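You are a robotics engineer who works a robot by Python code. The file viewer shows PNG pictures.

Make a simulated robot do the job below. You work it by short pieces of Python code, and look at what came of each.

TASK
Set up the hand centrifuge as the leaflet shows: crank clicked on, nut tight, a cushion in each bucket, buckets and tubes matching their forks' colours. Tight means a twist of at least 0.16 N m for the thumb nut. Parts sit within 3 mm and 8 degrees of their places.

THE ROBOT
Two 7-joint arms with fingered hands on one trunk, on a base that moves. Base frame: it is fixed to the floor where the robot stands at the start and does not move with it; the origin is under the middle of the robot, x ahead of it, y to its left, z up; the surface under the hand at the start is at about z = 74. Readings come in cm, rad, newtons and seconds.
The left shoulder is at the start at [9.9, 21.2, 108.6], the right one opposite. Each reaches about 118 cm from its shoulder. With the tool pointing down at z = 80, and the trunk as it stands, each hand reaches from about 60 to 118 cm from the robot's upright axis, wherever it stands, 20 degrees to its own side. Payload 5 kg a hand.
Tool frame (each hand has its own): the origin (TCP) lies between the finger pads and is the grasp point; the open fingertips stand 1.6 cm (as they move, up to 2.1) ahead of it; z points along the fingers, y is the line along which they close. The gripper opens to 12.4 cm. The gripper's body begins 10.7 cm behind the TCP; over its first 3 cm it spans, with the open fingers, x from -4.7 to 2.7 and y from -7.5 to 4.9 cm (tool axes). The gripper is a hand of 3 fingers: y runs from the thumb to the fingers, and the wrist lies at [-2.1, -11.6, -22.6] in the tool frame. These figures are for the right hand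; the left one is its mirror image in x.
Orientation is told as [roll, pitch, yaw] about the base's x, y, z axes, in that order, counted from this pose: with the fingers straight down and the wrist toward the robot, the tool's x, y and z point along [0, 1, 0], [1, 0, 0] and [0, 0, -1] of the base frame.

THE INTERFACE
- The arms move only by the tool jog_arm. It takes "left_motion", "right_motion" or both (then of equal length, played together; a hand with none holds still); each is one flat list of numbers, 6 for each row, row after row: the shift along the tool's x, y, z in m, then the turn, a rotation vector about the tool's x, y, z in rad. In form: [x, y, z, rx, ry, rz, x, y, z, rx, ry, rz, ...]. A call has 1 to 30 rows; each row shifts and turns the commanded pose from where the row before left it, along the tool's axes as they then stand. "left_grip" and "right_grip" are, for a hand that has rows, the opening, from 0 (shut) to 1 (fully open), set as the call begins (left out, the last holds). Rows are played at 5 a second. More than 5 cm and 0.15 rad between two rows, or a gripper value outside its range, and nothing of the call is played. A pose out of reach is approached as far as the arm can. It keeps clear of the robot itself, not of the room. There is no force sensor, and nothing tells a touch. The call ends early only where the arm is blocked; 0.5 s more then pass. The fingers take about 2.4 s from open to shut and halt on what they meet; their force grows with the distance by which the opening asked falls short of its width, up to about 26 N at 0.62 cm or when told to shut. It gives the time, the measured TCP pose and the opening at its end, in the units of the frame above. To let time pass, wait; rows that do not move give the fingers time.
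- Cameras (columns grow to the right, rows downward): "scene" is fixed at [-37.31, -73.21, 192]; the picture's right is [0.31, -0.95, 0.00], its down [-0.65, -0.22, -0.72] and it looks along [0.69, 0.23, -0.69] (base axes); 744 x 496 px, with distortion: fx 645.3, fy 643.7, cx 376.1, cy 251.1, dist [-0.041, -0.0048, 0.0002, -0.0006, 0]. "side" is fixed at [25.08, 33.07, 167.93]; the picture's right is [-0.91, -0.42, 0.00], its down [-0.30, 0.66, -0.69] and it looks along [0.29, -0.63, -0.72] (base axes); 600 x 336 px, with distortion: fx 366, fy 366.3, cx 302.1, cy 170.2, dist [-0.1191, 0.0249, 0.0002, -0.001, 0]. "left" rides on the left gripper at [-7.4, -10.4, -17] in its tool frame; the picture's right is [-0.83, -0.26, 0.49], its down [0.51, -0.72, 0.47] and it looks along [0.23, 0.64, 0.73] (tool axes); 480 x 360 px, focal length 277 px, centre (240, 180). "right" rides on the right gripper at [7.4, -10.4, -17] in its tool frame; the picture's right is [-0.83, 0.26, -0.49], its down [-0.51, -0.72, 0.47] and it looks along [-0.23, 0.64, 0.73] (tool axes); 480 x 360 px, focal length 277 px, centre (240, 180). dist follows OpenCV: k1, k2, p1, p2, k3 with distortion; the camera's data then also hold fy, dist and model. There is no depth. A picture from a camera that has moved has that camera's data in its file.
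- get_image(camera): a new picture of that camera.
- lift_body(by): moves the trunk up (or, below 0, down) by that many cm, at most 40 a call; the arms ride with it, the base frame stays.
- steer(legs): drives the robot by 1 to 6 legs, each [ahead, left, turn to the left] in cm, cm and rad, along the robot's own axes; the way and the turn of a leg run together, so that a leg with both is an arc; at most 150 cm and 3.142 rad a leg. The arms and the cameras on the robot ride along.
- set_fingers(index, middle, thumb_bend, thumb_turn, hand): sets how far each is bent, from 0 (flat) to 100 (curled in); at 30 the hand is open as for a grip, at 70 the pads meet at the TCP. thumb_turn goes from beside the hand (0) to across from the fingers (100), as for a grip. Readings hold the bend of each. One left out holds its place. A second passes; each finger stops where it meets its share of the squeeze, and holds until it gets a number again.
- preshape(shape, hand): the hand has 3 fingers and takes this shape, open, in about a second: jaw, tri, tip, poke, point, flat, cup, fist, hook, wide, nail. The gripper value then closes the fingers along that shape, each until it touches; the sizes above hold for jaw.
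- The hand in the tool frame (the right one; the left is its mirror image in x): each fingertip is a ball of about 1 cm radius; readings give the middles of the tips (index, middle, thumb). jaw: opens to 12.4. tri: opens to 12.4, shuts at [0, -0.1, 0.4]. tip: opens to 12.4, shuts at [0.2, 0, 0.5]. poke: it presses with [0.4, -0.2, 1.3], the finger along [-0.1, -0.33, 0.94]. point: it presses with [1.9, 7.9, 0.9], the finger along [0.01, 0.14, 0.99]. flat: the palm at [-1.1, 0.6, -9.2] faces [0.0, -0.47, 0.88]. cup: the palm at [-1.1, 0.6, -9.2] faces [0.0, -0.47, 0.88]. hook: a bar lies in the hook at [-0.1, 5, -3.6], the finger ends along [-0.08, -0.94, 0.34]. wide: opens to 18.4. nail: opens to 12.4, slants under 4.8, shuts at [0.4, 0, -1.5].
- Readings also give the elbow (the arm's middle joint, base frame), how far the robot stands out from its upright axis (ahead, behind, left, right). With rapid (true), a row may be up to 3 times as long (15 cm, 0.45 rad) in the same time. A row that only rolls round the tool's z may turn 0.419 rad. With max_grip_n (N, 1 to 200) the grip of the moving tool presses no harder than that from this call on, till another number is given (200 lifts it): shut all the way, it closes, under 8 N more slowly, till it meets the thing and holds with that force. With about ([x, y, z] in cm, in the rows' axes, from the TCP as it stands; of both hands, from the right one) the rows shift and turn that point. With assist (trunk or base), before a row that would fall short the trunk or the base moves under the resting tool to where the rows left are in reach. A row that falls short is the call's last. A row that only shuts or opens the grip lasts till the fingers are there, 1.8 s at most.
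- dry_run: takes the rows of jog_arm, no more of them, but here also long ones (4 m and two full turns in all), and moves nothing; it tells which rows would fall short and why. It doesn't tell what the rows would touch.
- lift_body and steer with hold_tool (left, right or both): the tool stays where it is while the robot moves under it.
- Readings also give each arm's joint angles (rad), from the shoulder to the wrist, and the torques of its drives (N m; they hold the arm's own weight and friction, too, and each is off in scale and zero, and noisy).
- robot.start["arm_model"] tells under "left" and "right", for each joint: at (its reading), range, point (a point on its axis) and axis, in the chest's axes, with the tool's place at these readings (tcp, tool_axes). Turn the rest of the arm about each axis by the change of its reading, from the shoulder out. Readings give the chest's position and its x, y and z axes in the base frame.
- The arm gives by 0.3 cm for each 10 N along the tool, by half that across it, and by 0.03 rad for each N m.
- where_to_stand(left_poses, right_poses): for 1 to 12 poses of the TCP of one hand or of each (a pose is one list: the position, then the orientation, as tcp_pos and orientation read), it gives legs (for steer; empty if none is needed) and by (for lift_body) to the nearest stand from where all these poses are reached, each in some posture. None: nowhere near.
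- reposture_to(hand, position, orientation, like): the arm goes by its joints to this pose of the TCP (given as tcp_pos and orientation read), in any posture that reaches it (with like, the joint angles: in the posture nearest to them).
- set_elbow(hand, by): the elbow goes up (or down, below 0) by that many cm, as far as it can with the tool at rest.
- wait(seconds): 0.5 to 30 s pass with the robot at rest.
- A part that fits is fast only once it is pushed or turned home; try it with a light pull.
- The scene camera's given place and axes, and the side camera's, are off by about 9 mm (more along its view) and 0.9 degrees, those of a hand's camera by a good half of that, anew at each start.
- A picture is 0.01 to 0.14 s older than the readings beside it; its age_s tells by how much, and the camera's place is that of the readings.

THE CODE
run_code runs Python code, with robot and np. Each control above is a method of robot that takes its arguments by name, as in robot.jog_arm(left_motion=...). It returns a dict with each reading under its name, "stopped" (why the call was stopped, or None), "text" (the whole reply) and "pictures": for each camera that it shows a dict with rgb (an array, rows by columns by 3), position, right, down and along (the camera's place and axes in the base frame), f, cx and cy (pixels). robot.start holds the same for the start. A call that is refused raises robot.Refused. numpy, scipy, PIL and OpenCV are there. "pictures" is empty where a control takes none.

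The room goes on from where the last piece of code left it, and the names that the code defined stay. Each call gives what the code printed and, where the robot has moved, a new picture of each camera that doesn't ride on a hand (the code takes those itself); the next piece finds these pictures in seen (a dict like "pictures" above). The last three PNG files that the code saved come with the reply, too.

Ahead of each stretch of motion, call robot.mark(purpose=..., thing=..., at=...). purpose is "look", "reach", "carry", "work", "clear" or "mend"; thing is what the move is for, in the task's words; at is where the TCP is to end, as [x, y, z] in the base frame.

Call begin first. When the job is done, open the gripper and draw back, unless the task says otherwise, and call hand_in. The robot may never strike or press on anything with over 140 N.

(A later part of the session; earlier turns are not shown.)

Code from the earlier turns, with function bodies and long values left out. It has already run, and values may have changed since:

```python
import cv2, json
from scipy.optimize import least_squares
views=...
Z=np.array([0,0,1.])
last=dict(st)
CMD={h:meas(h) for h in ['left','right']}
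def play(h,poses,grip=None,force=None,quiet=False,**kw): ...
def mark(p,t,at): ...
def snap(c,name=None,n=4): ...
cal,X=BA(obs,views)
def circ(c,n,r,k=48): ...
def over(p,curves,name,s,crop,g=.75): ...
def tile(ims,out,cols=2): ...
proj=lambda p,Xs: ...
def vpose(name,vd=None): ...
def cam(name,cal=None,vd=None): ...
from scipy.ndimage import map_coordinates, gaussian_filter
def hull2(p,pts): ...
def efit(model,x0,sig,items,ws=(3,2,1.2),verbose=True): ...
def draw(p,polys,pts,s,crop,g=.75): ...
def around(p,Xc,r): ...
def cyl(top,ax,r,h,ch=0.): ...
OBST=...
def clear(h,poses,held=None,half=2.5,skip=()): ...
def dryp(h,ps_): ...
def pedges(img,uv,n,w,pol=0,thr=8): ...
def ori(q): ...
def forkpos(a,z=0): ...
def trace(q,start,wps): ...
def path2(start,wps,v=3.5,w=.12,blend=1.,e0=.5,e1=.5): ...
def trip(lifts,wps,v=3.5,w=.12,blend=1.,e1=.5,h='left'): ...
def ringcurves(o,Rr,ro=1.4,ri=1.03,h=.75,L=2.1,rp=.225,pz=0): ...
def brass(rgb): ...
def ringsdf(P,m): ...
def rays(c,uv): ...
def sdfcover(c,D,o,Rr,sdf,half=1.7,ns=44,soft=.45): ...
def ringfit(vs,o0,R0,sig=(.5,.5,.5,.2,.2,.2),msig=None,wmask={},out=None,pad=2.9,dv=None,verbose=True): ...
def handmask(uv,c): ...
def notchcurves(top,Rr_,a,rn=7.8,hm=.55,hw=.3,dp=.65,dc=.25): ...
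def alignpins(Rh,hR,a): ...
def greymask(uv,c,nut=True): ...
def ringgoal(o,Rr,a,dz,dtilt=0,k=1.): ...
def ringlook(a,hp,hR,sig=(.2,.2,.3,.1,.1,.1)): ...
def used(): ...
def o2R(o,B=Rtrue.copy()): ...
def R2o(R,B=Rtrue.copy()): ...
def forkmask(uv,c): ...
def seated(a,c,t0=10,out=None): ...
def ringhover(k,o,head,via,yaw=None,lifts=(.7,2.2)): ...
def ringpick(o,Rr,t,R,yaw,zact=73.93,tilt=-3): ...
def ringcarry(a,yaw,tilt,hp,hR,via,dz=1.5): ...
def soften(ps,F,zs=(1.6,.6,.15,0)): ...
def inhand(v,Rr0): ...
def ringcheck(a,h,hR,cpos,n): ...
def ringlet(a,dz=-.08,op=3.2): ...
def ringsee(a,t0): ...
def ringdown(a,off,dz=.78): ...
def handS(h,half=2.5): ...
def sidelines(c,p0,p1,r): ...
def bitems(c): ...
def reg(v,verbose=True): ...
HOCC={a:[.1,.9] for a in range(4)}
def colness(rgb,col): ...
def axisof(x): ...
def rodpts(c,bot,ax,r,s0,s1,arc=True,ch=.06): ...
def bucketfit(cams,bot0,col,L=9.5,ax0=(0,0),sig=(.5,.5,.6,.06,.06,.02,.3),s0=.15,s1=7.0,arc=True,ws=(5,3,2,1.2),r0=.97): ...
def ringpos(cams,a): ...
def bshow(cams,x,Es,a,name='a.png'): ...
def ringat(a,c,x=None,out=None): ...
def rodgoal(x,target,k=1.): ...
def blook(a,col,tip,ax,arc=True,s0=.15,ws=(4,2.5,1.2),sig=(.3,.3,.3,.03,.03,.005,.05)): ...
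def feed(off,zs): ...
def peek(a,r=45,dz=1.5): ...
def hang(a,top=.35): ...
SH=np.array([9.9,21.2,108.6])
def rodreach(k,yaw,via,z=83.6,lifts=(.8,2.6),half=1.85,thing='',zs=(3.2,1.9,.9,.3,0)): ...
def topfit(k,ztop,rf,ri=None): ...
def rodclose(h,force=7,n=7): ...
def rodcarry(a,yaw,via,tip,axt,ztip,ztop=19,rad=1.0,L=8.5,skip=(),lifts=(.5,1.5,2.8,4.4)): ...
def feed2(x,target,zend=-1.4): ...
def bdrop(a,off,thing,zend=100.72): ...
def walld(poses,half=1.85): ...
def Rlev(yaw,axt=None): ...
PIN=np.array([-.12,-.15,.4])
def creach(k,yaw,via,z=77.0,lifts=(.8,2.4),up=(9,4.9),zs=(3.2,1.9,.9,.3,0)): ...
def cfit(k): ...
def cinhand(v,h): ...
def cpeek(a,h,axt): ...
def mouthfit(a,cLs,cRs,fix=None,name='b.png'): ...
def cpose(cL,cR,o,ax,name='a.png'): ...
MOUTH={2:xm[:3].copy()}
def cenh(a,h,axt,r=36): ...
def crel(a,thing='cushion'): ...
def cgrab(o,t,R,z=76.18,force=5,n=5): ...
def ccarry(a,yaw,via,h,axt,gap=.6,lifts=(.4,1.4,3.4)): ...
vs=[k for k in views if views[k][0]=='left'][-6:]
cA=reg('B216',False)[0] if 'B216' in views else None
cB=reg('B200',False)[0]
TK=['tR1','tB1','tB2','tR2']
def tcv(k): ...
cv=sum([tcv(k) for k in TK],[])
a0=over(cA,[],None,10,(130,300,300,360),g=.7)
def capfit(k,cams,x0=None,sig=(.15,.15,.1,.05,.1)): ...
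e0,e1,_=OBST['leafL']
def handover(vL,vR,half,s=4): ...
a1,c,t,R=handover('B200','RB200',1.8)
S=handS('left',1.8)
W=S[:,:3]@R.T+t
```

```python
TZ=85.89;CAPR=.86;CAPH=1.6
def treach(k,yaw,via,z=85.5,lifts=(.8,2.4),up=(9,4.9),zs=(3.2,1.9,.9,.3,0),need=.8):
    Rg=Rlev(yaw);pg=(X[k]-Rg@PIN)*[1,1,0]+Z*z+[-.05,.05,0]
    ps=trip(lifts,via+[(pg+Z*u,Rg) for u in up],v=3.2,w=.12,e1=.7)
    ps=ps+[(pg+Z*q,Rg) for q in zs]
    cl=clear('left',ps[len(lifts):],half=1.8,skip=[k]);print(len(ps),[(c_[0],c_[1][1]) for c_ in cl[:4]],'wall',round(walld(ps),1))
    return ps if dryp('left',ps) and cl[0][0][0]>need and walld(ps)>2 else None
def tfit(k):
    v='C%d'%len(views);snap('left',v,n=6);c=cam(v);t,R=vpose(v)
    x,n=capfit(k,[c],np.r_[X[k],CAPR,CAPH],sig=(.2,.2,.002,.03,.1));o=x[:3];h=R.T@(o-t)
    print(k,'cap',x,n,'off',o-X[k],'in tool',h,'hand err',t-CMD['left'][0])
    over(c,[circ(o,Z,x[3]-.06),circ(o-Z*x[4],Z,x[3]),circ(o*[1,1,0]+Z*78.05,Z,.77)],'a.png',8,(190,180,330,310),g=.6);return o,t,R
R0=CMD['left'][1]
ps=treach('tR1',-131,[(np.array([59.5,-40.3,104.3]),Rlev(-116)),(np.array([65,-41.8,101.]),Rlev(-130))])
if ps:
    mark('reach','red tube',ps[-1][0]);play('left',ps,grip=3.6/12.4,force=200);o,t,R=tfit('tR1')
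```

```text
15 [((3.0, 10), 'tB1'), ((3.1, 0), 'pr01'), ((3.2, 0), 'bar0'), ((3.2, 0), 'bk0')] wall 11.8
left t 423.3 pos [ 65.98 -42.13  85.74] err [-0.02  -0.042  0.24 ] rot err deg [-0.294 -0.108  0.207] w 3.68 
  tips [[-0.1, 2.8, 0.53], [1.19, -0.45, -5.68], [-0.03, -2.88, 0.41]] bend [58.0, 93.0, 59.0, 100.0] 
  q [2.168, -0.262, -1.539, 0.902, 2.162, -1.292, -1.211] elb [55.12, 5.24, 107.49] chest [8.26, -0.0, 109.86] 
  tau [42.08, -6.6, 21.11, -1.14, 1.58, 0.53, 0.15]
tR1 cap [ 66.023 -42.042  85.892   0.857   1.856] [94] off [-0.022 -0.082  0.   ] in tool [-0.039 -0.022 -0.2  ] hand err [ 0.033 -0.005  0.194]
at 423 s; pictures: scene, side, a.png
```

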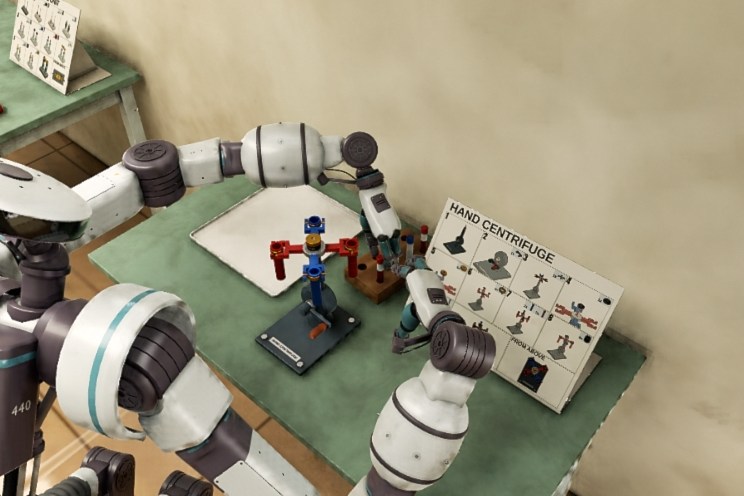

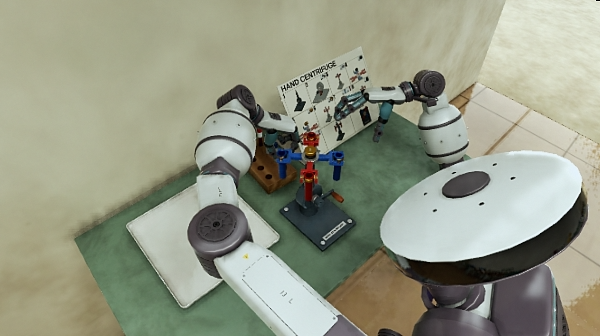

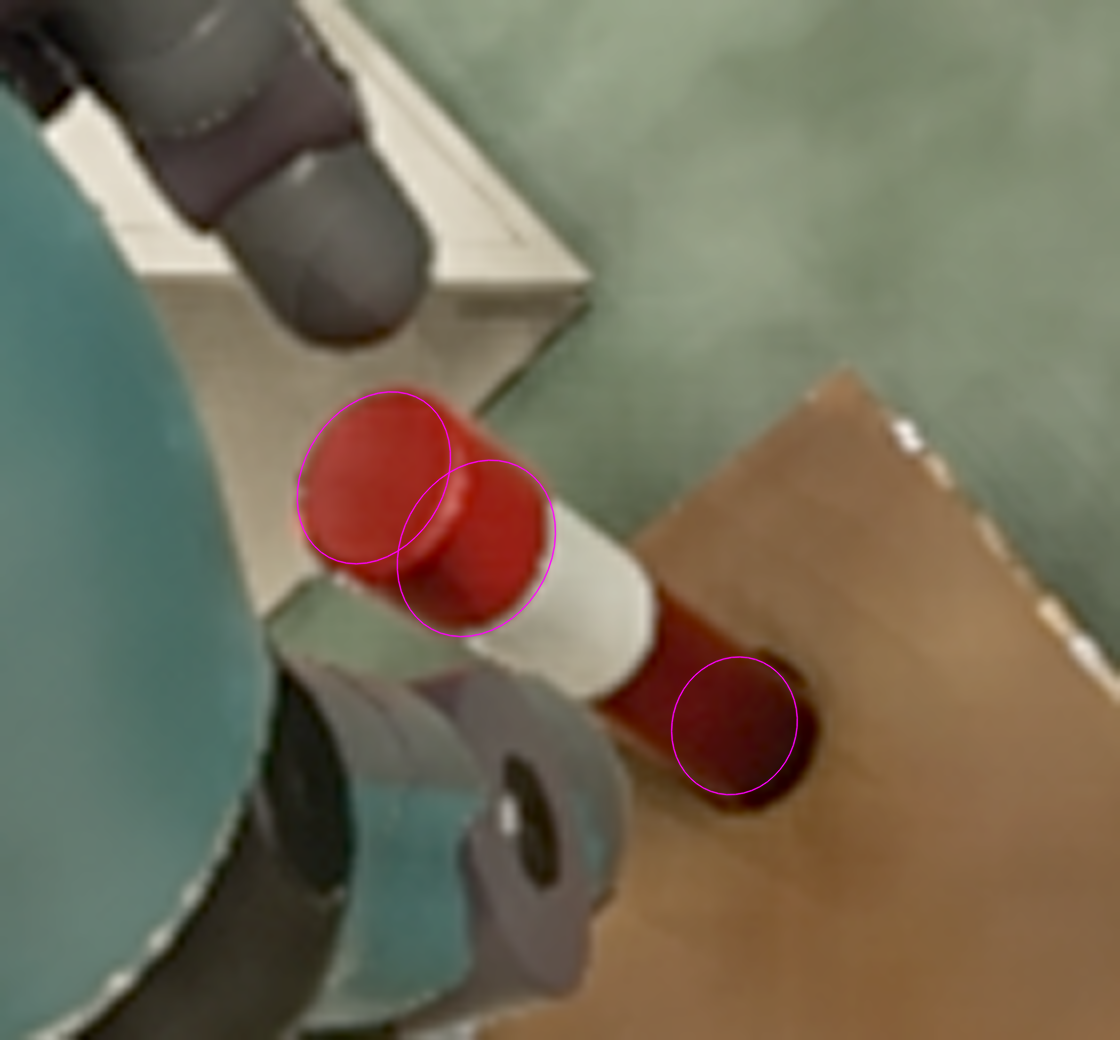

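```python
def tgrab(o,t,R,z=85.47,force=6,n=7):
    p,Rg=CMD['left'];pin=np.array([-.12,-.1,.4]);d=(o-(t+R@pin))*[1,1,0]*.85+Z*(z-t[2])*.85
    play('left',[(p+d,Rg)]*n,grip=0,force=force)
    v='C%d'%len(views);snap('left',v,n=8);t2,R2=vpose(v);c=cam(v);h=R2.T@(o-t2);print('top in tool',h,'z',t2[2])
    over(c,[circ(o,Z,.8),circ(o-Z*1.7,Z,.86),circ(o*[1,1,0]+Z*78.05,Z,.77)],'a.png',8,(190,180,330,310),g=.6)
    return v,h,R2.T@Z
v,h,axt=tgrab(o,t,R)
```

```text
left t 425.2 pos [ 66.18 -42.17  85.33] err [ 0.157 -0.008  0.02 ] rot err deg [-0.294 -0.108  0.207] w 1.47 
  tips [[-0.21, 1.66, 0.47], [1.2, -0.56, -6.22], [0.02, -1.66, 0.33]] bend [64.0, 96.0, 66.0, 100.0] 
  q [2.164, -0.265, -1.539, 0.895, 2.161, -1.293, -1.215] elb [55.06, 5.05, 107.23] chest [8.26, -0.0, 109.86] 
  tau [40.46, -6.73, 21.55, -0.79, 1.31, 0.15, 0.27]
top in tool [-0.196  0.033 -0.46 ] z 85.43273633421613
at 425 s; pictures: scene, side, a.png
```

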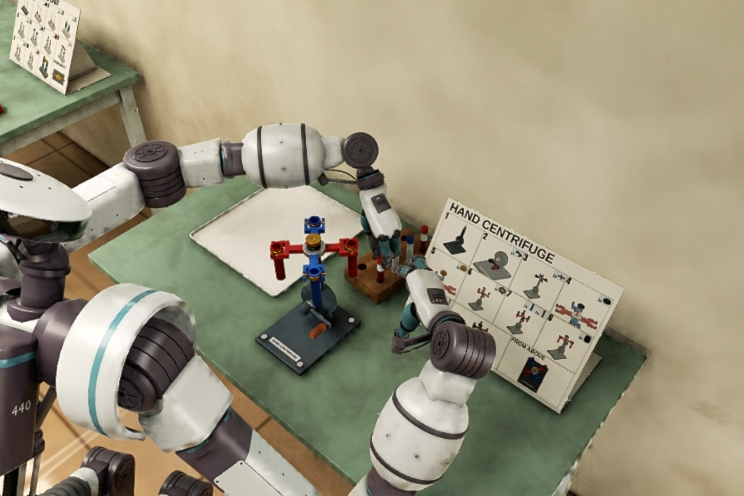

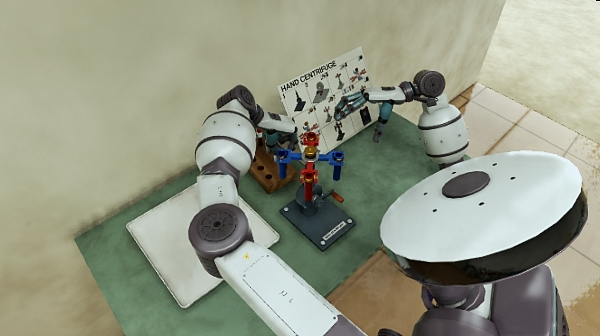

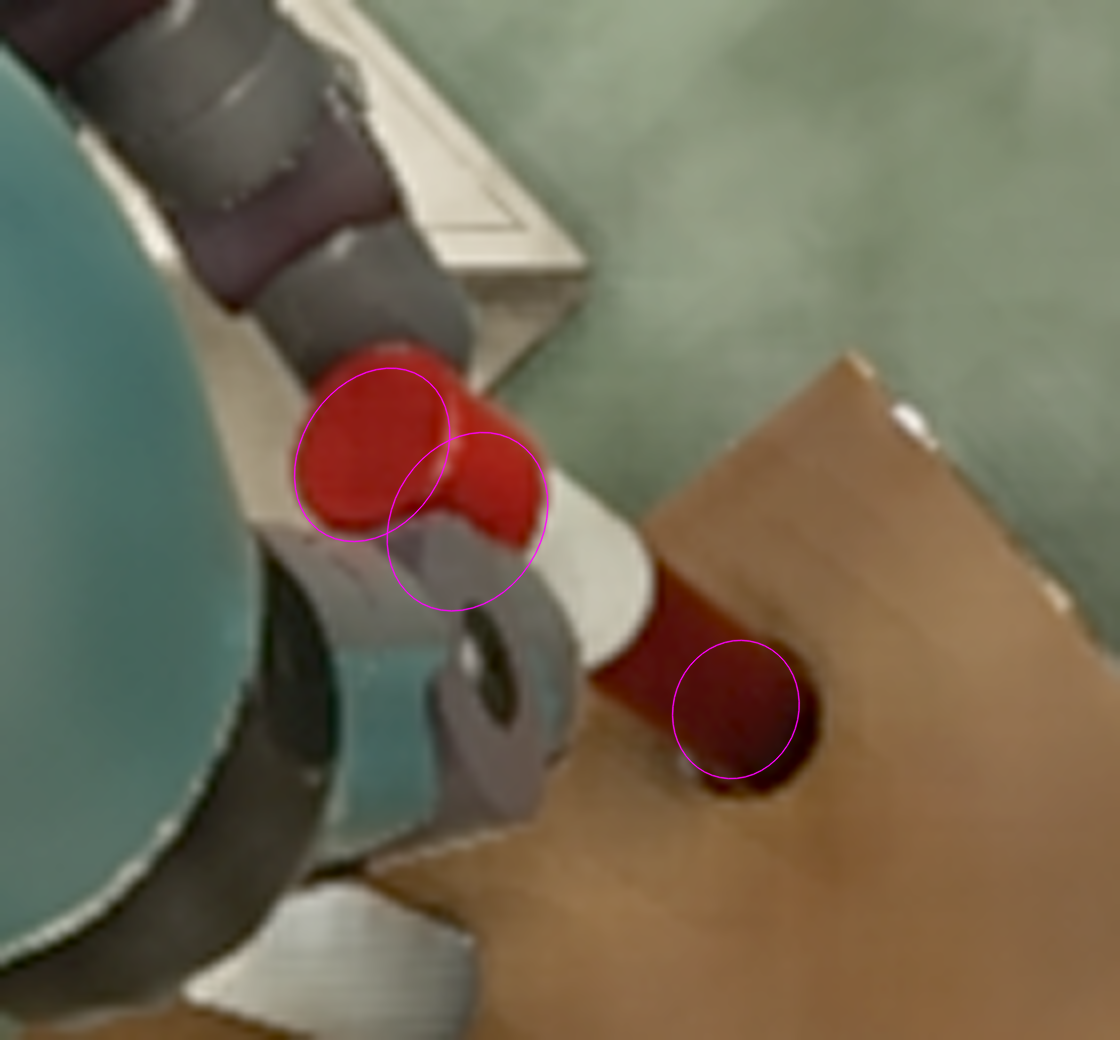

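```python
def tcarry(k,a,yaw,via,tip,axt,gap=.9,ztop=110,lifts=(.5,1.5,2.8,4.4)):
    p,Rg=CMD['left'];Rp=Rlev(yaw,axt);tp=MOUTH[a]+Z*(gap-.08)-Rp@tip+[-.03,0,0]
    ps=trip(lifts,[(p*[1,1,0]+Z*ztop,Rg)]+[(np.array(q,float),Rp if y is None else Rlev(y,axt)) for q,y in via]+[(tp+Z*2.4,Rp),(tp,Rp)],v=3,w=.1,e1=.3)
    ps=soften(ps,None,(1.0,.35,0))
    held=[[*(tip+axt*s),.8] for s in np.linspace(.6,10.5,7)]
    cl=clear('left',ps[len(lifts)+1:-3],held=held,half=.9,skip=[k]);print(len(ps),[(c_[0],c_[1]) for c_ in cl[:4]],'wall',round(walld(ps,.9),1))
    return ps if dryp('left',ps+[(tp-Z*8.5,Rp)]) and cl[0][0][0]>.8 else None
h=np.array([-.2,.12,-.46]);TL=11.4;tip=h-axt*TL;print(tip,axt)
ps=tcarry('tR1',0,-122,[([61,-40.5,114.3],-125)],tip,axt)
if ps:
    mark('carry','red tube',ps[-1][0]-Z*8.3);play('left',ps);del OBST['tR1']
    n=len(views);snap('left','B%d'%n,n=8);snap('right','RB%d'%n,n=10)
    cL,(t,R)=reg('B%d'%n);cR,_=reg('RB%d'%n);m=MOUTH[0];b=t+R@tip;ax=R@axt
    cv=[circ(b,ax,.75),circ(t+R@h,ax,.85),(circ(m,Z,.96),(0,255,0)),(circ(m,Z,1.33),(0,255,0))]
    tile([over(cL,cv,None,7,(210,200,340,330),g=.6),over(cR,cv,None,7,(110,0,240,150),g=.6)],'a.png')
```

```text
[-0.257 -0.454 10.925] [ 0.005  0.05  -0.999]
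18 [((2.9, 9), ('held', 'bk0')), ((3.4, 9), ('held', 'pr01')), ((3.5, 0), ('held', 'tB1')), ((4.3, 9), ('held', 'arm0'))] wall 11.7
left t 429.2 pos [ 55.4  -38.89 111.25] err [-0.062  0.106  0.244] rot err deg [-0.001  0.069  0.079] w 1.47 
  tips [[-0.21, 1.66, 0.47], [1.19, -0.33, -7.06], [0.02, -1.66, 0.33]] bend [64.0, 100.0, 66.0, 100.0] 
  q [2.532, -0.091, -1.456, 1.297, 2.327, -1.201, -0.749] elb [54.17, 13.41, 124.6] chest [8.18, 0.04, 110.03] 
  tau [37.42, 0.82, 24.03, -7.01, 1.35, 0.72, 0.1]
B224 rotor [ 52.42  -31.724  98.99 ] tilt deg [-0.043 -0.132] yaw -68.63496267428405 sd [0.006 0.006 0.029] [0.166 0.113 0.044] n [np.int64(226)] rest [-0.267] res 0.2336946663643285
RB224 rotor [ 52.293 -31.84   98.777] tilt deg [ 0.215 -0.017] yaw -68.65787370377333 sd [0.076 0.066 0.026] [0.042 0.043 0.03 ] n [np.int64(77)] rest [0.024] res 0.17289624384299623
at 429 s; pictures: scene, side, a.png
```

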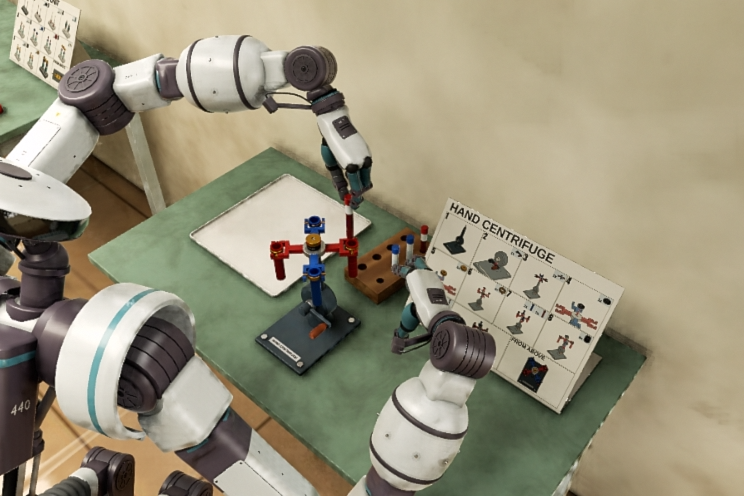

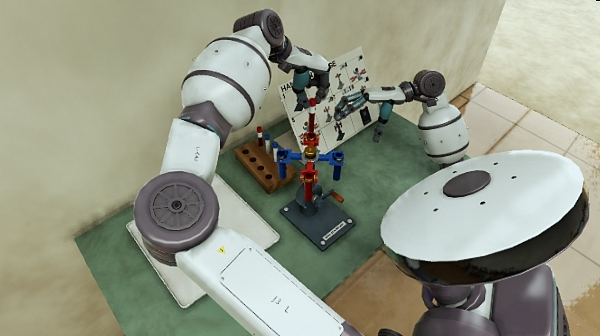

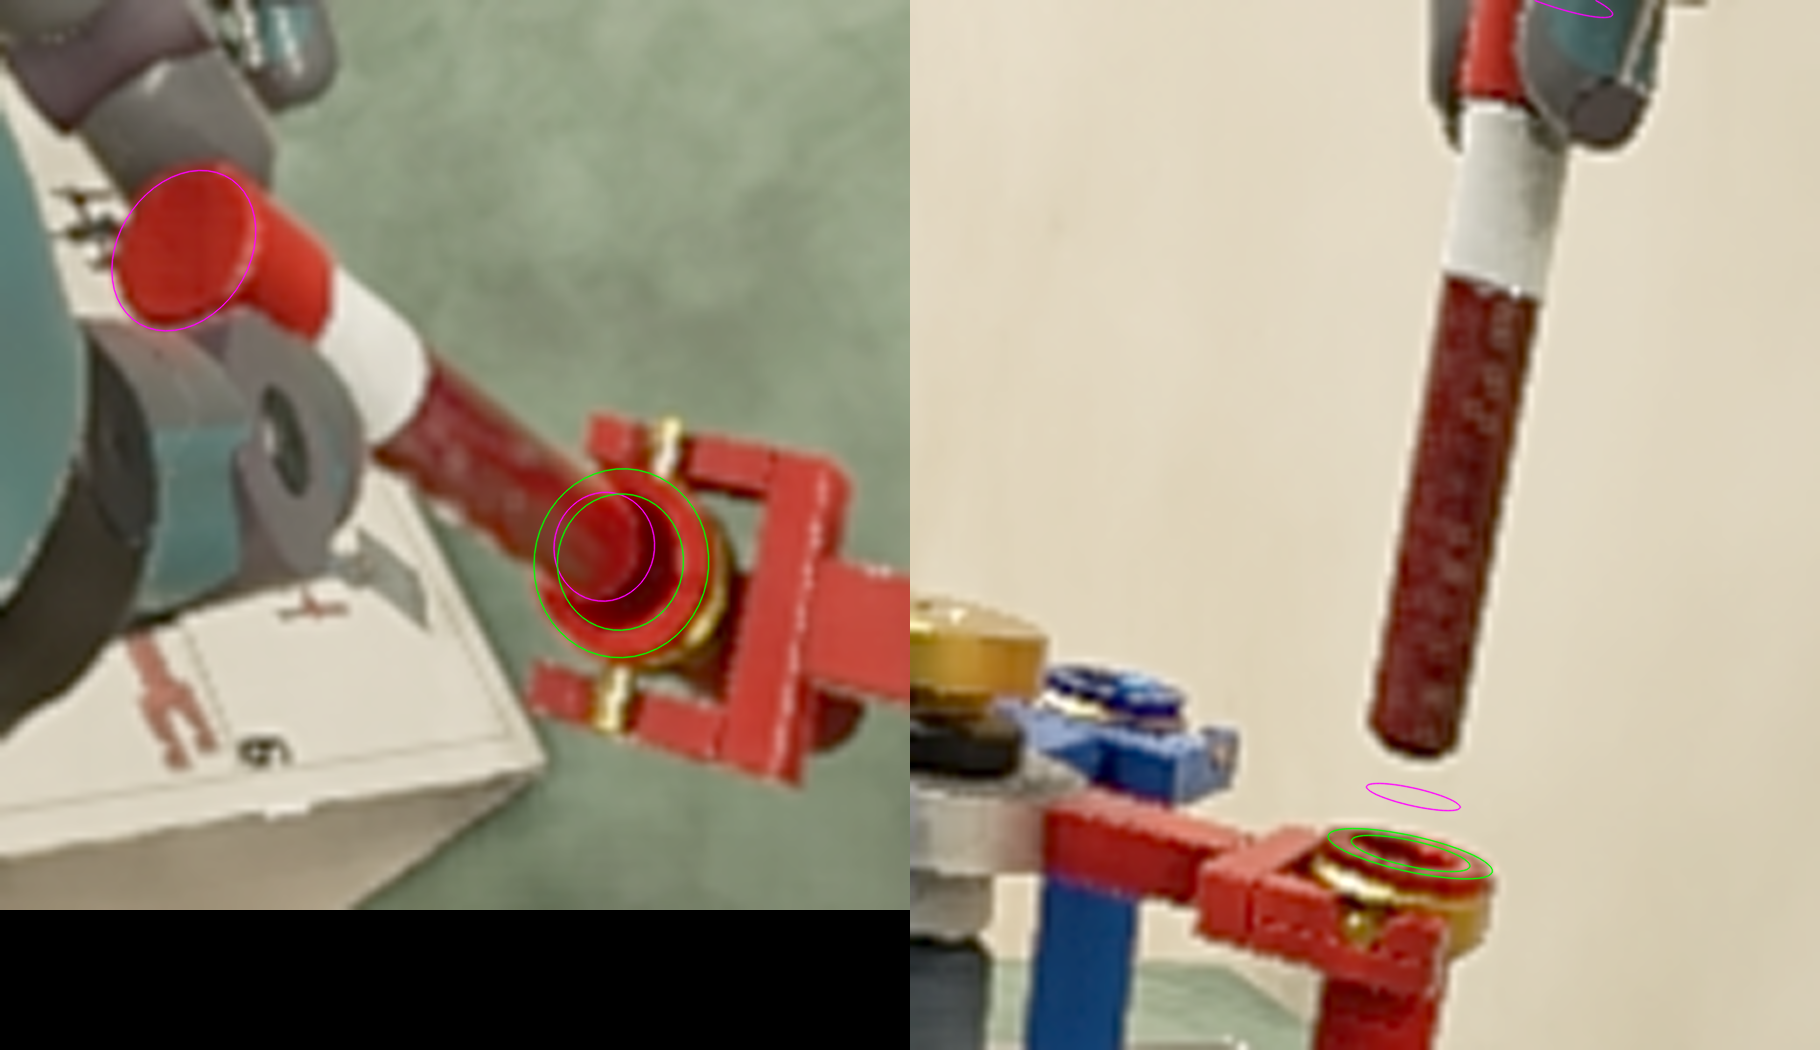

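```python
def tubepts(c,x,part):
    ax=axisof(x);b=x[:3];L=x[6];rb=x[5]
    if part=='body': return rodpts(c,b,ax,rb,.6,L-4.8,arc=False)
    if part=='label': return rodpts(c,b,ax,x[7],L-4.2,L-2.1,arc=False)
    if part=='end':
        q=ori(hull2(c,np.vstack([circ(b,ax,rb-.27),circ(b+ax*.3,ax,rb),circ(b+ax*1.2,ax,rb)])))
    if part=='cap': q=ori(hull2(c,cyl(b+ax*L,ax,.86,1.7,.08)))
    return q
def tubefit(cL,cR,b0,ax0,col,L=10.7,sig=(.3,.3,.3,.03,.03,.02,.2,.02),ws=(3,2,1.2),end=True,s0=.6,name='a.png',thr=8,rb=.75,rl=.78):
    x0=np.r_[b0,ax0[:2]/ax0[2],rb,L,rl];x=x0.copy();sig=np.array(sig)
    def capp(c,x):
        ax=axisof(x);uv=ori(proj(c,circ(x[:3]+ax*(x[6]-.05),ax,.84,40)))[:-1];tt=np.roll(uv,-1,0)-np.roll(uv,1,0);n=np.c_[tt[:,1],-tt[:,0]];return uv,n/np.linalg.norm(n,axis=1)[:,None]
    def endp(c,x):
        ax=axisof(x);d=c['position']-x[:3];d-=ax*(d@ax);d/=np.linalg.norm(d);e=np.cross(ax,d);th=np.linspace(-1,1,10)
        P=x[:3]+(x[5]-.27)*(np.outer(np.cos(th),d)+np.outer(np.sin(th),e));uv=proj(c,P);n=proj(c,P-ax*.1)-uv;return uv,n/np.linalg.norm(n,axis=1)[:,None]
    F=[(cL,lambda x:rodpts(cL,x[:3],axisof(x),x[5],max(s0,1.8),x[6]-4.8,arc=False)),(cL,lambda x:rodpts(cL,x[:3],axisof(x),x[7],x[6]-4.2,x[6]-2.1,arc=False)),(cL,lambda x:capp(cL,x)),
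       (cR,lambda x:rodpts(cR,x[:3],axisof(x),x[5],s0,x[6]-4.8,arc=False)),(cR,lambda x:rodpts(cR,x[:3],axisof(x),x[7],x[6]-4.2,x[6]-2.6,arc=False))]+([(cR,lambda x:endp(cR,x))] if end else [])
    TH=np.array([[150,180],[222,242],[246,243],[262,258],[262,272],[250,290],[150,330]],np.float32)
    for w in ws:
        D=[]
        for i,(c,f_) in enumerate(F):
            uv,n=f_(x);E,ok=pedges(c['rgb'],uv,n,w,0,thr)
            if c is cL: ok&=np.array([cv2.pointPolygonTest(TH,(float(u),float(v)),True)<-1.5 for u,v in uv])
            if i==2: ok&=(n@[.87,.5]<-.1)
            D.append((E,ok))
        def f(x):
            r=[]
            for (c,f_),(E,ok) in zip(F,D):
                uv,n=f_(x);r.append(((E-uv)*n).sum(1)[ok]/.35)
            return np.concatenate(r+[(x-x0)/sig])
        s=least_squares(f,x,loss='cauchy',x_scale=np.minimum(sig,.05));x=s.x
    sd=np.sqrt(np.diag(np.linalg.pinv(s.jac.T@s.jac)))
    print('bottom',x[:3],'lean',np.degrees(x[3:5]),'rb,L,rl',x[5:],'sd',sd[:3],'n',[int(d[1].sum()) for d in D],'res %.2f'%(np.median(np.abs(s.fun))*.35))
    ims=[];ax=axisof(x)
    for c in(cL,cR):
        cur=[circ(x[:3],ax,x[5]-.27),circ(x[:3]+ax*.3,ax,x[5]),circ(x[:3]+ax*x[6],ax,.82)]
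        a=int(np.argmin([np.linalg.norm((MOUTH[k]-x[:3])[:2]) for k in range(4)]));cur+=[circ(MOUTH[a],Z,.96),circ(MOUTH[a],Z,1.33)]
        uv=proj(c,np.vstack(cur));lo=np.maximum(uv.min(0)-14,0);hi=uv.max(0)+14;s_=int(min(950/(hi-lo)[0],1100/(hi-lo)[1]))
        ims.append(draw(c,[proj(c,q) for q in cur]+sidelines(c,x[:3],x[:3]+ax*9,x[5]),[E[ok] for (c2,_),(E,ok) in zip(F,D) if c2 is c],s_,(*lo,*hi),g=.6))
    tile(ims,name);print('bottom off mouth',x[:3]-MOUTH[a]);return x
x=tubefit(cL,cR,t+R@(h-axt*10.7),R@axt,'R')
print('tip in tool',R.T@(x[:3]-t),'axis',R.T@axisof(x))
```

```text
bottom [ 55.357 -38.581 100.773] lean [-1.034 -0.814] rb,L,rl [ 0.726 10.982  0.76 ] sd [0.012 0.015 0.014] n [66, 34, 15, 72, 66, 10] res 0.14
bottom off mouth [0.088 0.389 1.523]
tip in tool [-0.29  -0.727 10.289] axis [-0.002  0.076 -0.997]
at 429 s; pictures: a.png
```

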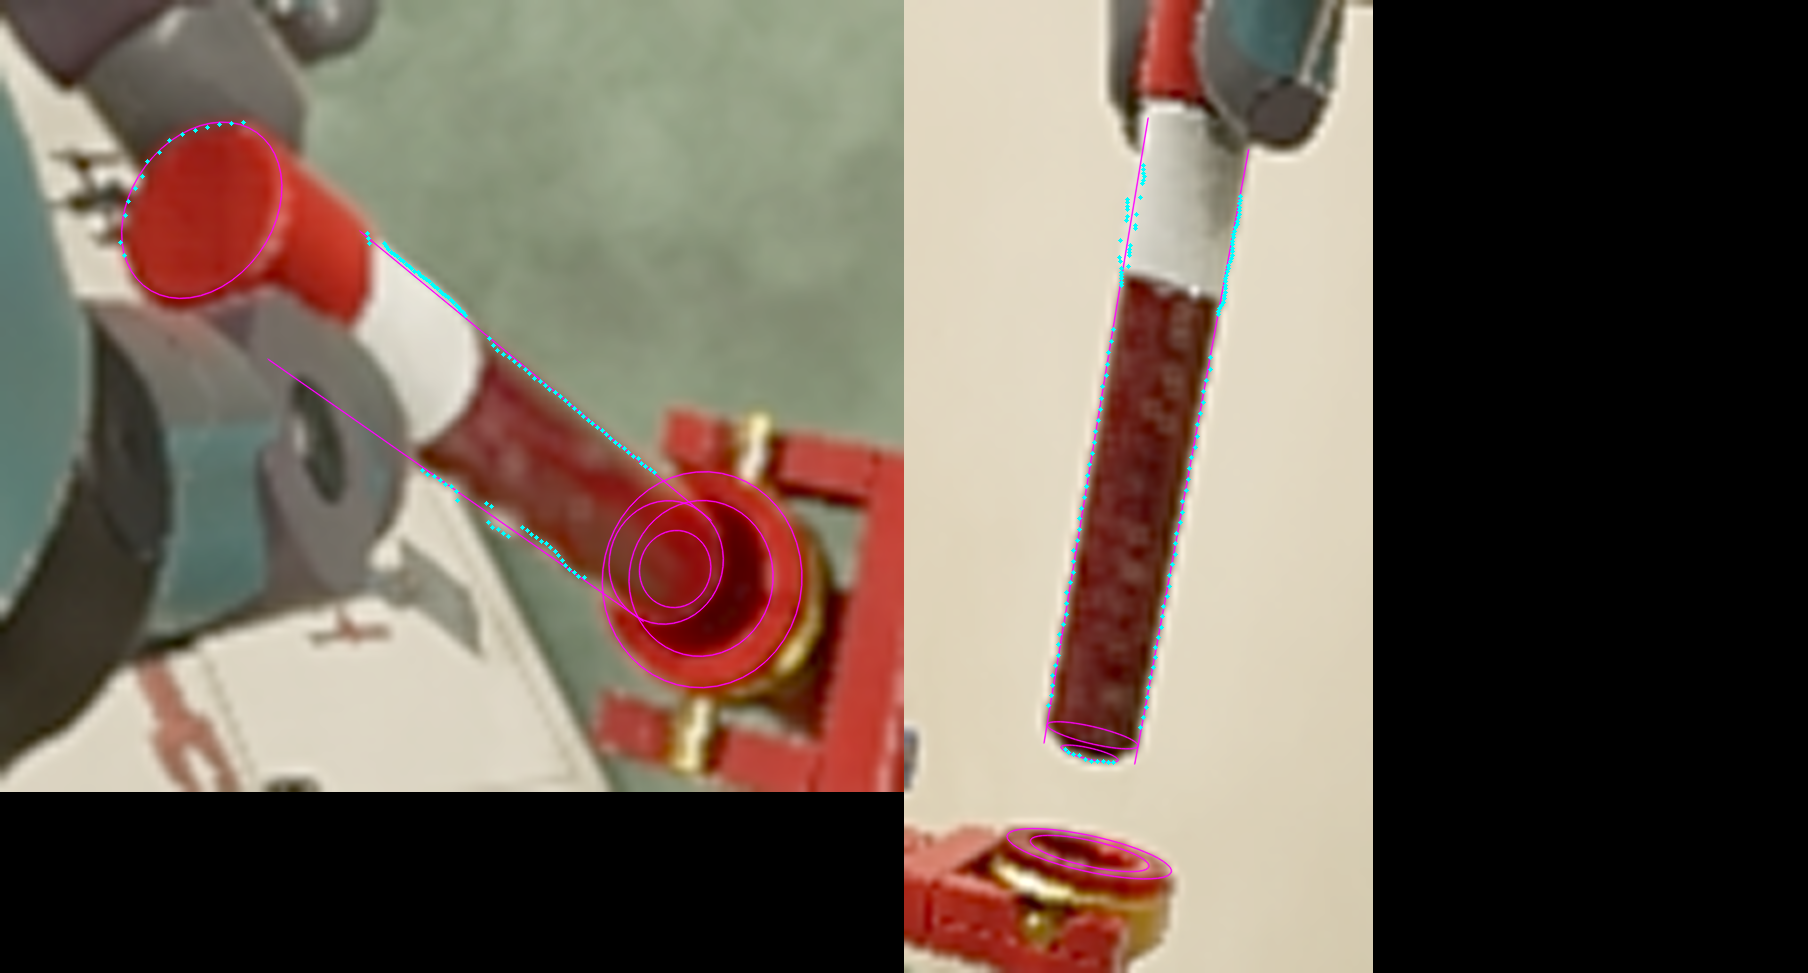

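```python
tipT=R.T@(x[:3]-t);axT=R.T@axisof(x);xT=x.copy()
feed2(x,MOUTH[0]+[-.04,0,0],-1.4)
def tlook(tip,ax,col,**k):
    n=len(views);snap('left','B%d'%n,n=8);snap('right','RB%d'%n,n=10)
    cL,(t,R)=reg('B%d'%n);cR,_=reg('RB%d'%n)
    x=tubefit(cL,cR,t+R@tip,R@ax,col,L=10.98,rb=.726,rl=.76,**k)
    print('tip in tool',R.T@(x[:3]-t),'axis',R.T@axisof(x),'hand err',vpose('B%d'%n)[0]-CMD['left'][0])
    return x,cL,cR,R.T@(x[:3]-t),R.T@axisof(x)
x,cL,cR,tip2,ax2=tlook(tipT,axT,'R',end=False,s0=2.2,sig=(.2,.2,.05,.02,.02,.01,.02,.01))
```

```text
left t 431.0 pos [ 55.57 -39.17 108.22] err [0.047 0.067 0.136] rot err deg [-0.116 -0.181  0.013] w 1.47 
  tips [[-0.21, 1.66, 0.47], [1.19, -0.33, -7.06], [0.02, -1.66, 0.33]] bend [64.0, 100.0, 66.0, 100.0] 
  q [2.491, -0.084, -1.471, 1.323, 2.309, -1.162, -0.757] elb [54.97, 13.48, 122.82] chest [8.19, 0.04, 110.06] 
  tau [36.32, 1.1, 26.06, -6.64, 1.31, 0.59, 0.08]
B226 rotor [ 52.46  -31.625  98.86 ] tilt deg [-0.024 -0.177] yaw -68.77467481663012 sd [0.007 0.007 0.025] [0.171 0.105 0.047] n [np.int64(203)] rest [-0.268] res 0.22113705205042278
RB226 rotor [ 52.268 -31.811  98.775] tilt deg [ 0.21  -0.007] yaw -68.6578630898831 sd [0.085 0.074 0.029] [0.038 0.041 0.03 ] n [np.int64(74)] rest [-0.028] res 0.18674801837046565
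bottom [ 55.306 -39.068  97.854] lean [-0.267  0.318] rb,L,rl [ 0.725 10.984  0.768] sd [0.015 0.019 0.029] n [66, 35, 16, 72, 66] res 0.11
bottom off mouth [ 0.037 -0.098 -1.396]
tip in tool [-0.27  -0.696 10.261] axis [-0.005  0.072 -0.997] hand err [0.012 0.138 0.114]
at 431 s; pictures: scene, side, a.png
```

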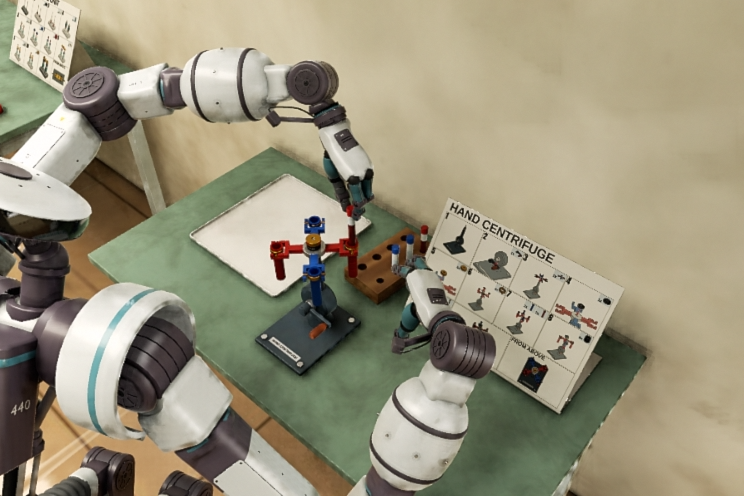

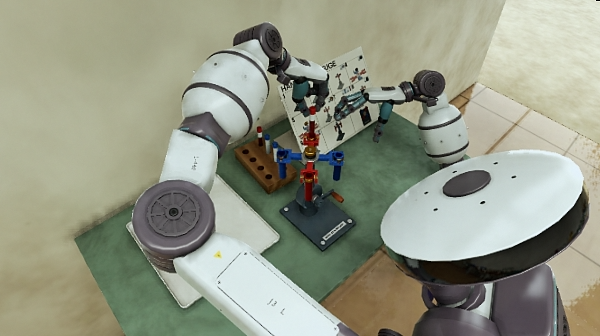

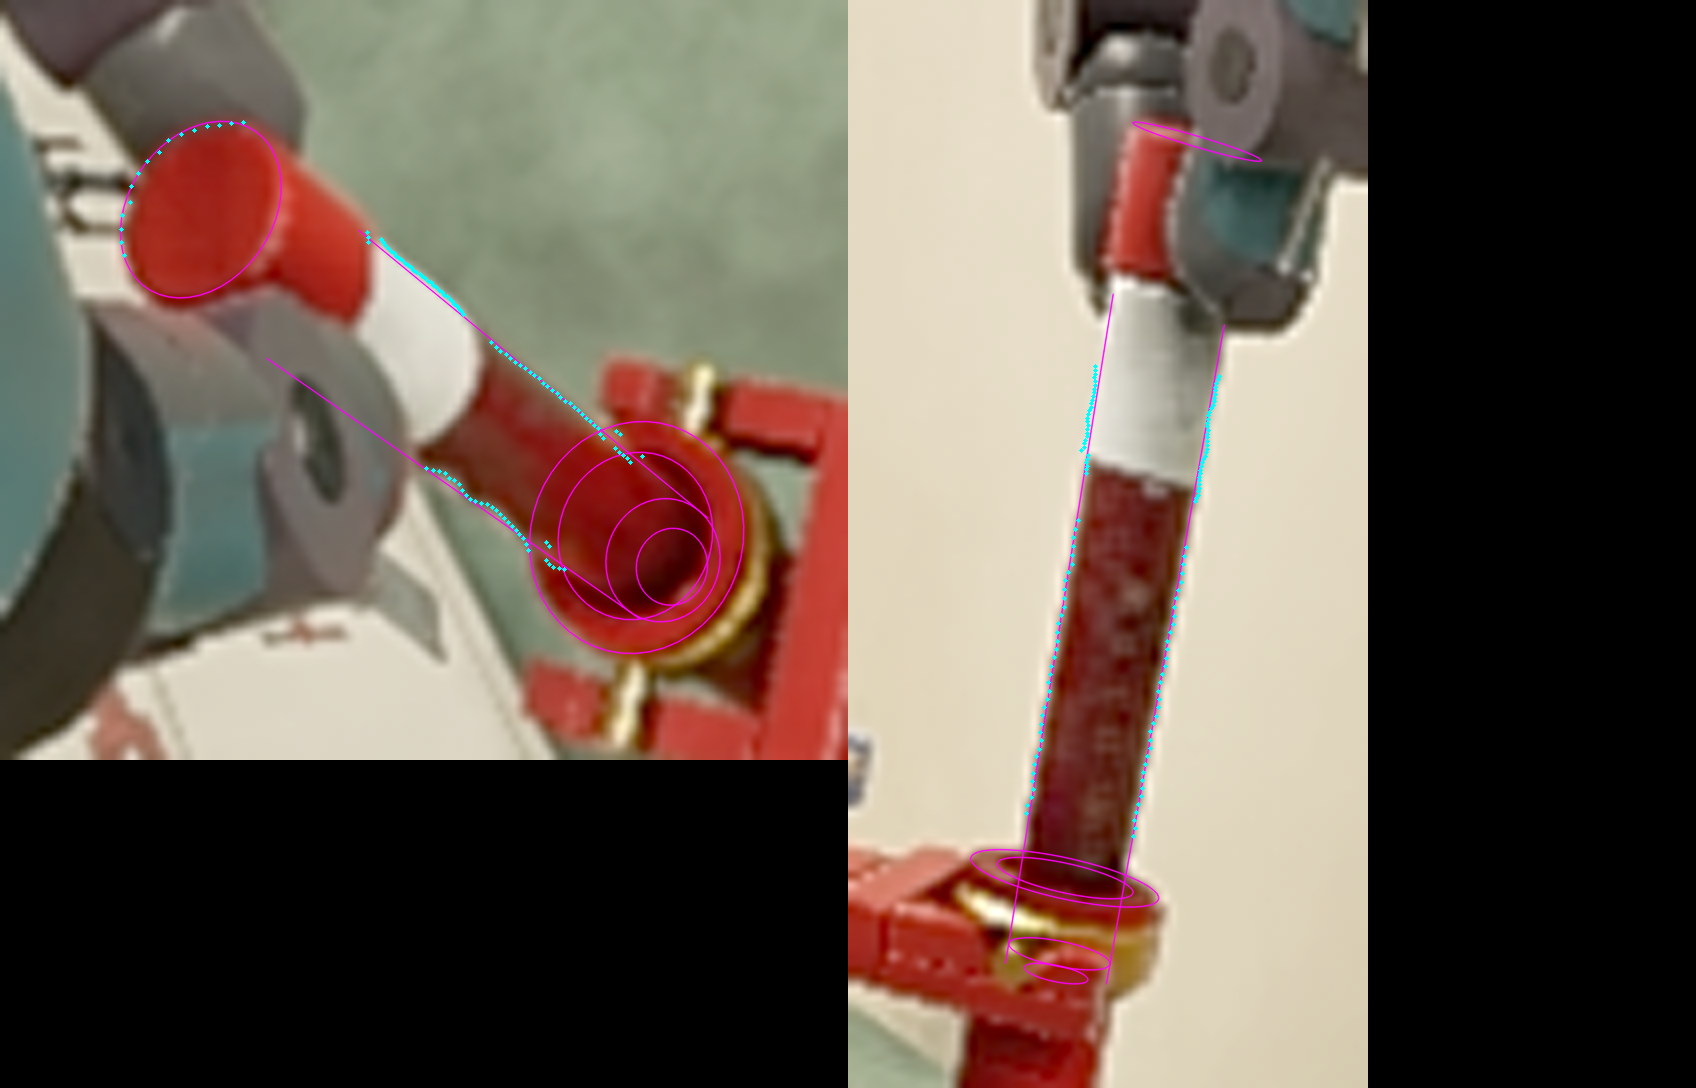

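```python
def tdrop(a,x,thing,zb=91.95,k=.6):
    off=(x[:3]+axisof(x)*3-MOUTH[a])[:2]*k;dz=x[2]-zb
    feed(off,np.array([.08,.24,.44,.64,.82,.95,1])*dz)
    n=len(views);snap('right','RB%d'%n,n=6);_,_=reg('RB%d'%n)
    if abs(last['left_tcp_pos'][2]-CMD['left'][0][2])<.35:
        mark('clear',thing,CMD['left'][0]+Z*3)
        play('left',[CMD['left']]*3,grip=3.6/12.4,force=200);HOCC[a]=[4.0,9.3];OBST['tb%d'%a]=(forkpos(a,102.),forkpos(a,99.),.95)
    return peek(a,60,1)
cL,cR,t,R=tdrop(0,x,'red tube')
def captop(a,col,cL,cR,name='b.png'):
    x,n=capfit('t'+col,[cL,cR],np.r_[MOUTH[a][:2],102.5,.85,1.8],sig=(.2,.2,.4,.02,.1));print('cap top',x,n,'off',x[:2]-MOUTH[a][:2])
    tile([over(c,[circ(x[:3],Z,x[3]-.06),circ(x[:3]-Z*x[4],Z,x[3])],None,12,around(c,x[:3]-Z*1.5,35),g=.6) for c in(cL,cR)],name);return x
captop(0,'R',cL,cR)
```

```text
left t 432.8 pos [ 55.6  -39.06 102.25] err [0.09  0.128 0.07 ] rot err deg [-0.116 -0.181  0.013] w 1.47 
  tips [[-0.21, 1.66, 0.47], [1.19, -0.33, -7.06], [0.02, -1.66, 0.33]] bend [64.0, 100.0, 66.0, 100.0] 
  q [2.424, -0.07, -1.525, 1.377, 2.264, -1.091, -0.771] elb [56.08, 14.2, 119.79] chest [8.03, 0.0, 110.45] 
  tau [37.52, -1.71, 25.66, -4.84, 1.29, 0.84, 0.11]
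RB228 rotor [ 52.249 -31.847  98.78 ] tilt deg [ 0.213 -0.004] yaw -68.65668525979059 sd [0.081 0.07  0.027] [0.038 0.042 0.029] n [np.int64(77)] rest [-0.011] res 0.19636004759197645
left t 434.5 pos [ 55.6  -39.08 102.3 ] err [0.09  0.108 0.12 ] rot err deg [-0.116 -0.181  0.013] w 3.49 
  tips [[-0.11, 2.85, 0.57], [1.12, -0.36, -5.7], [0.09, -2.8, 0.4]] bend [57.0, 93.0, 59.0, 100.0] 
  q [2.424, -0.07, -1.525, 1.377, 2.265, -1.091, -0.771] elb [56.08, 14.2, 119.79] chest [8.05, -0.02, 110.44] 
  tau [36.82, -1.54, 25.23, -4.43, 1.39, 0.77, 0.1]
B229 rotor [ 52.484 -31.569  98.788] tilt deg [-0.023  0.422] yaw -68.64339962712265 sd [0.006 0.007 0.023] [0.154 0.102 0.039] n [np.int64(185)] rest [-0.091] res 0.25488377457142203
RB229 rotor [ 52.255 -31.847  98.78 ] tilt deg [ 0.21  -0.005] yaw -68.65567781354416 sd [0.082 0.07  0.027] [0.038 0.041 0.029] n [np.int64(75)] rest [-0.02] res 0.22055282728137604
cap top [ 55.255 -39.124 102.778   0.856   1.768] [88, 23] off [-0.014 -0.153]
at 435 s; pictures: scene, side, a.png, b.png
```

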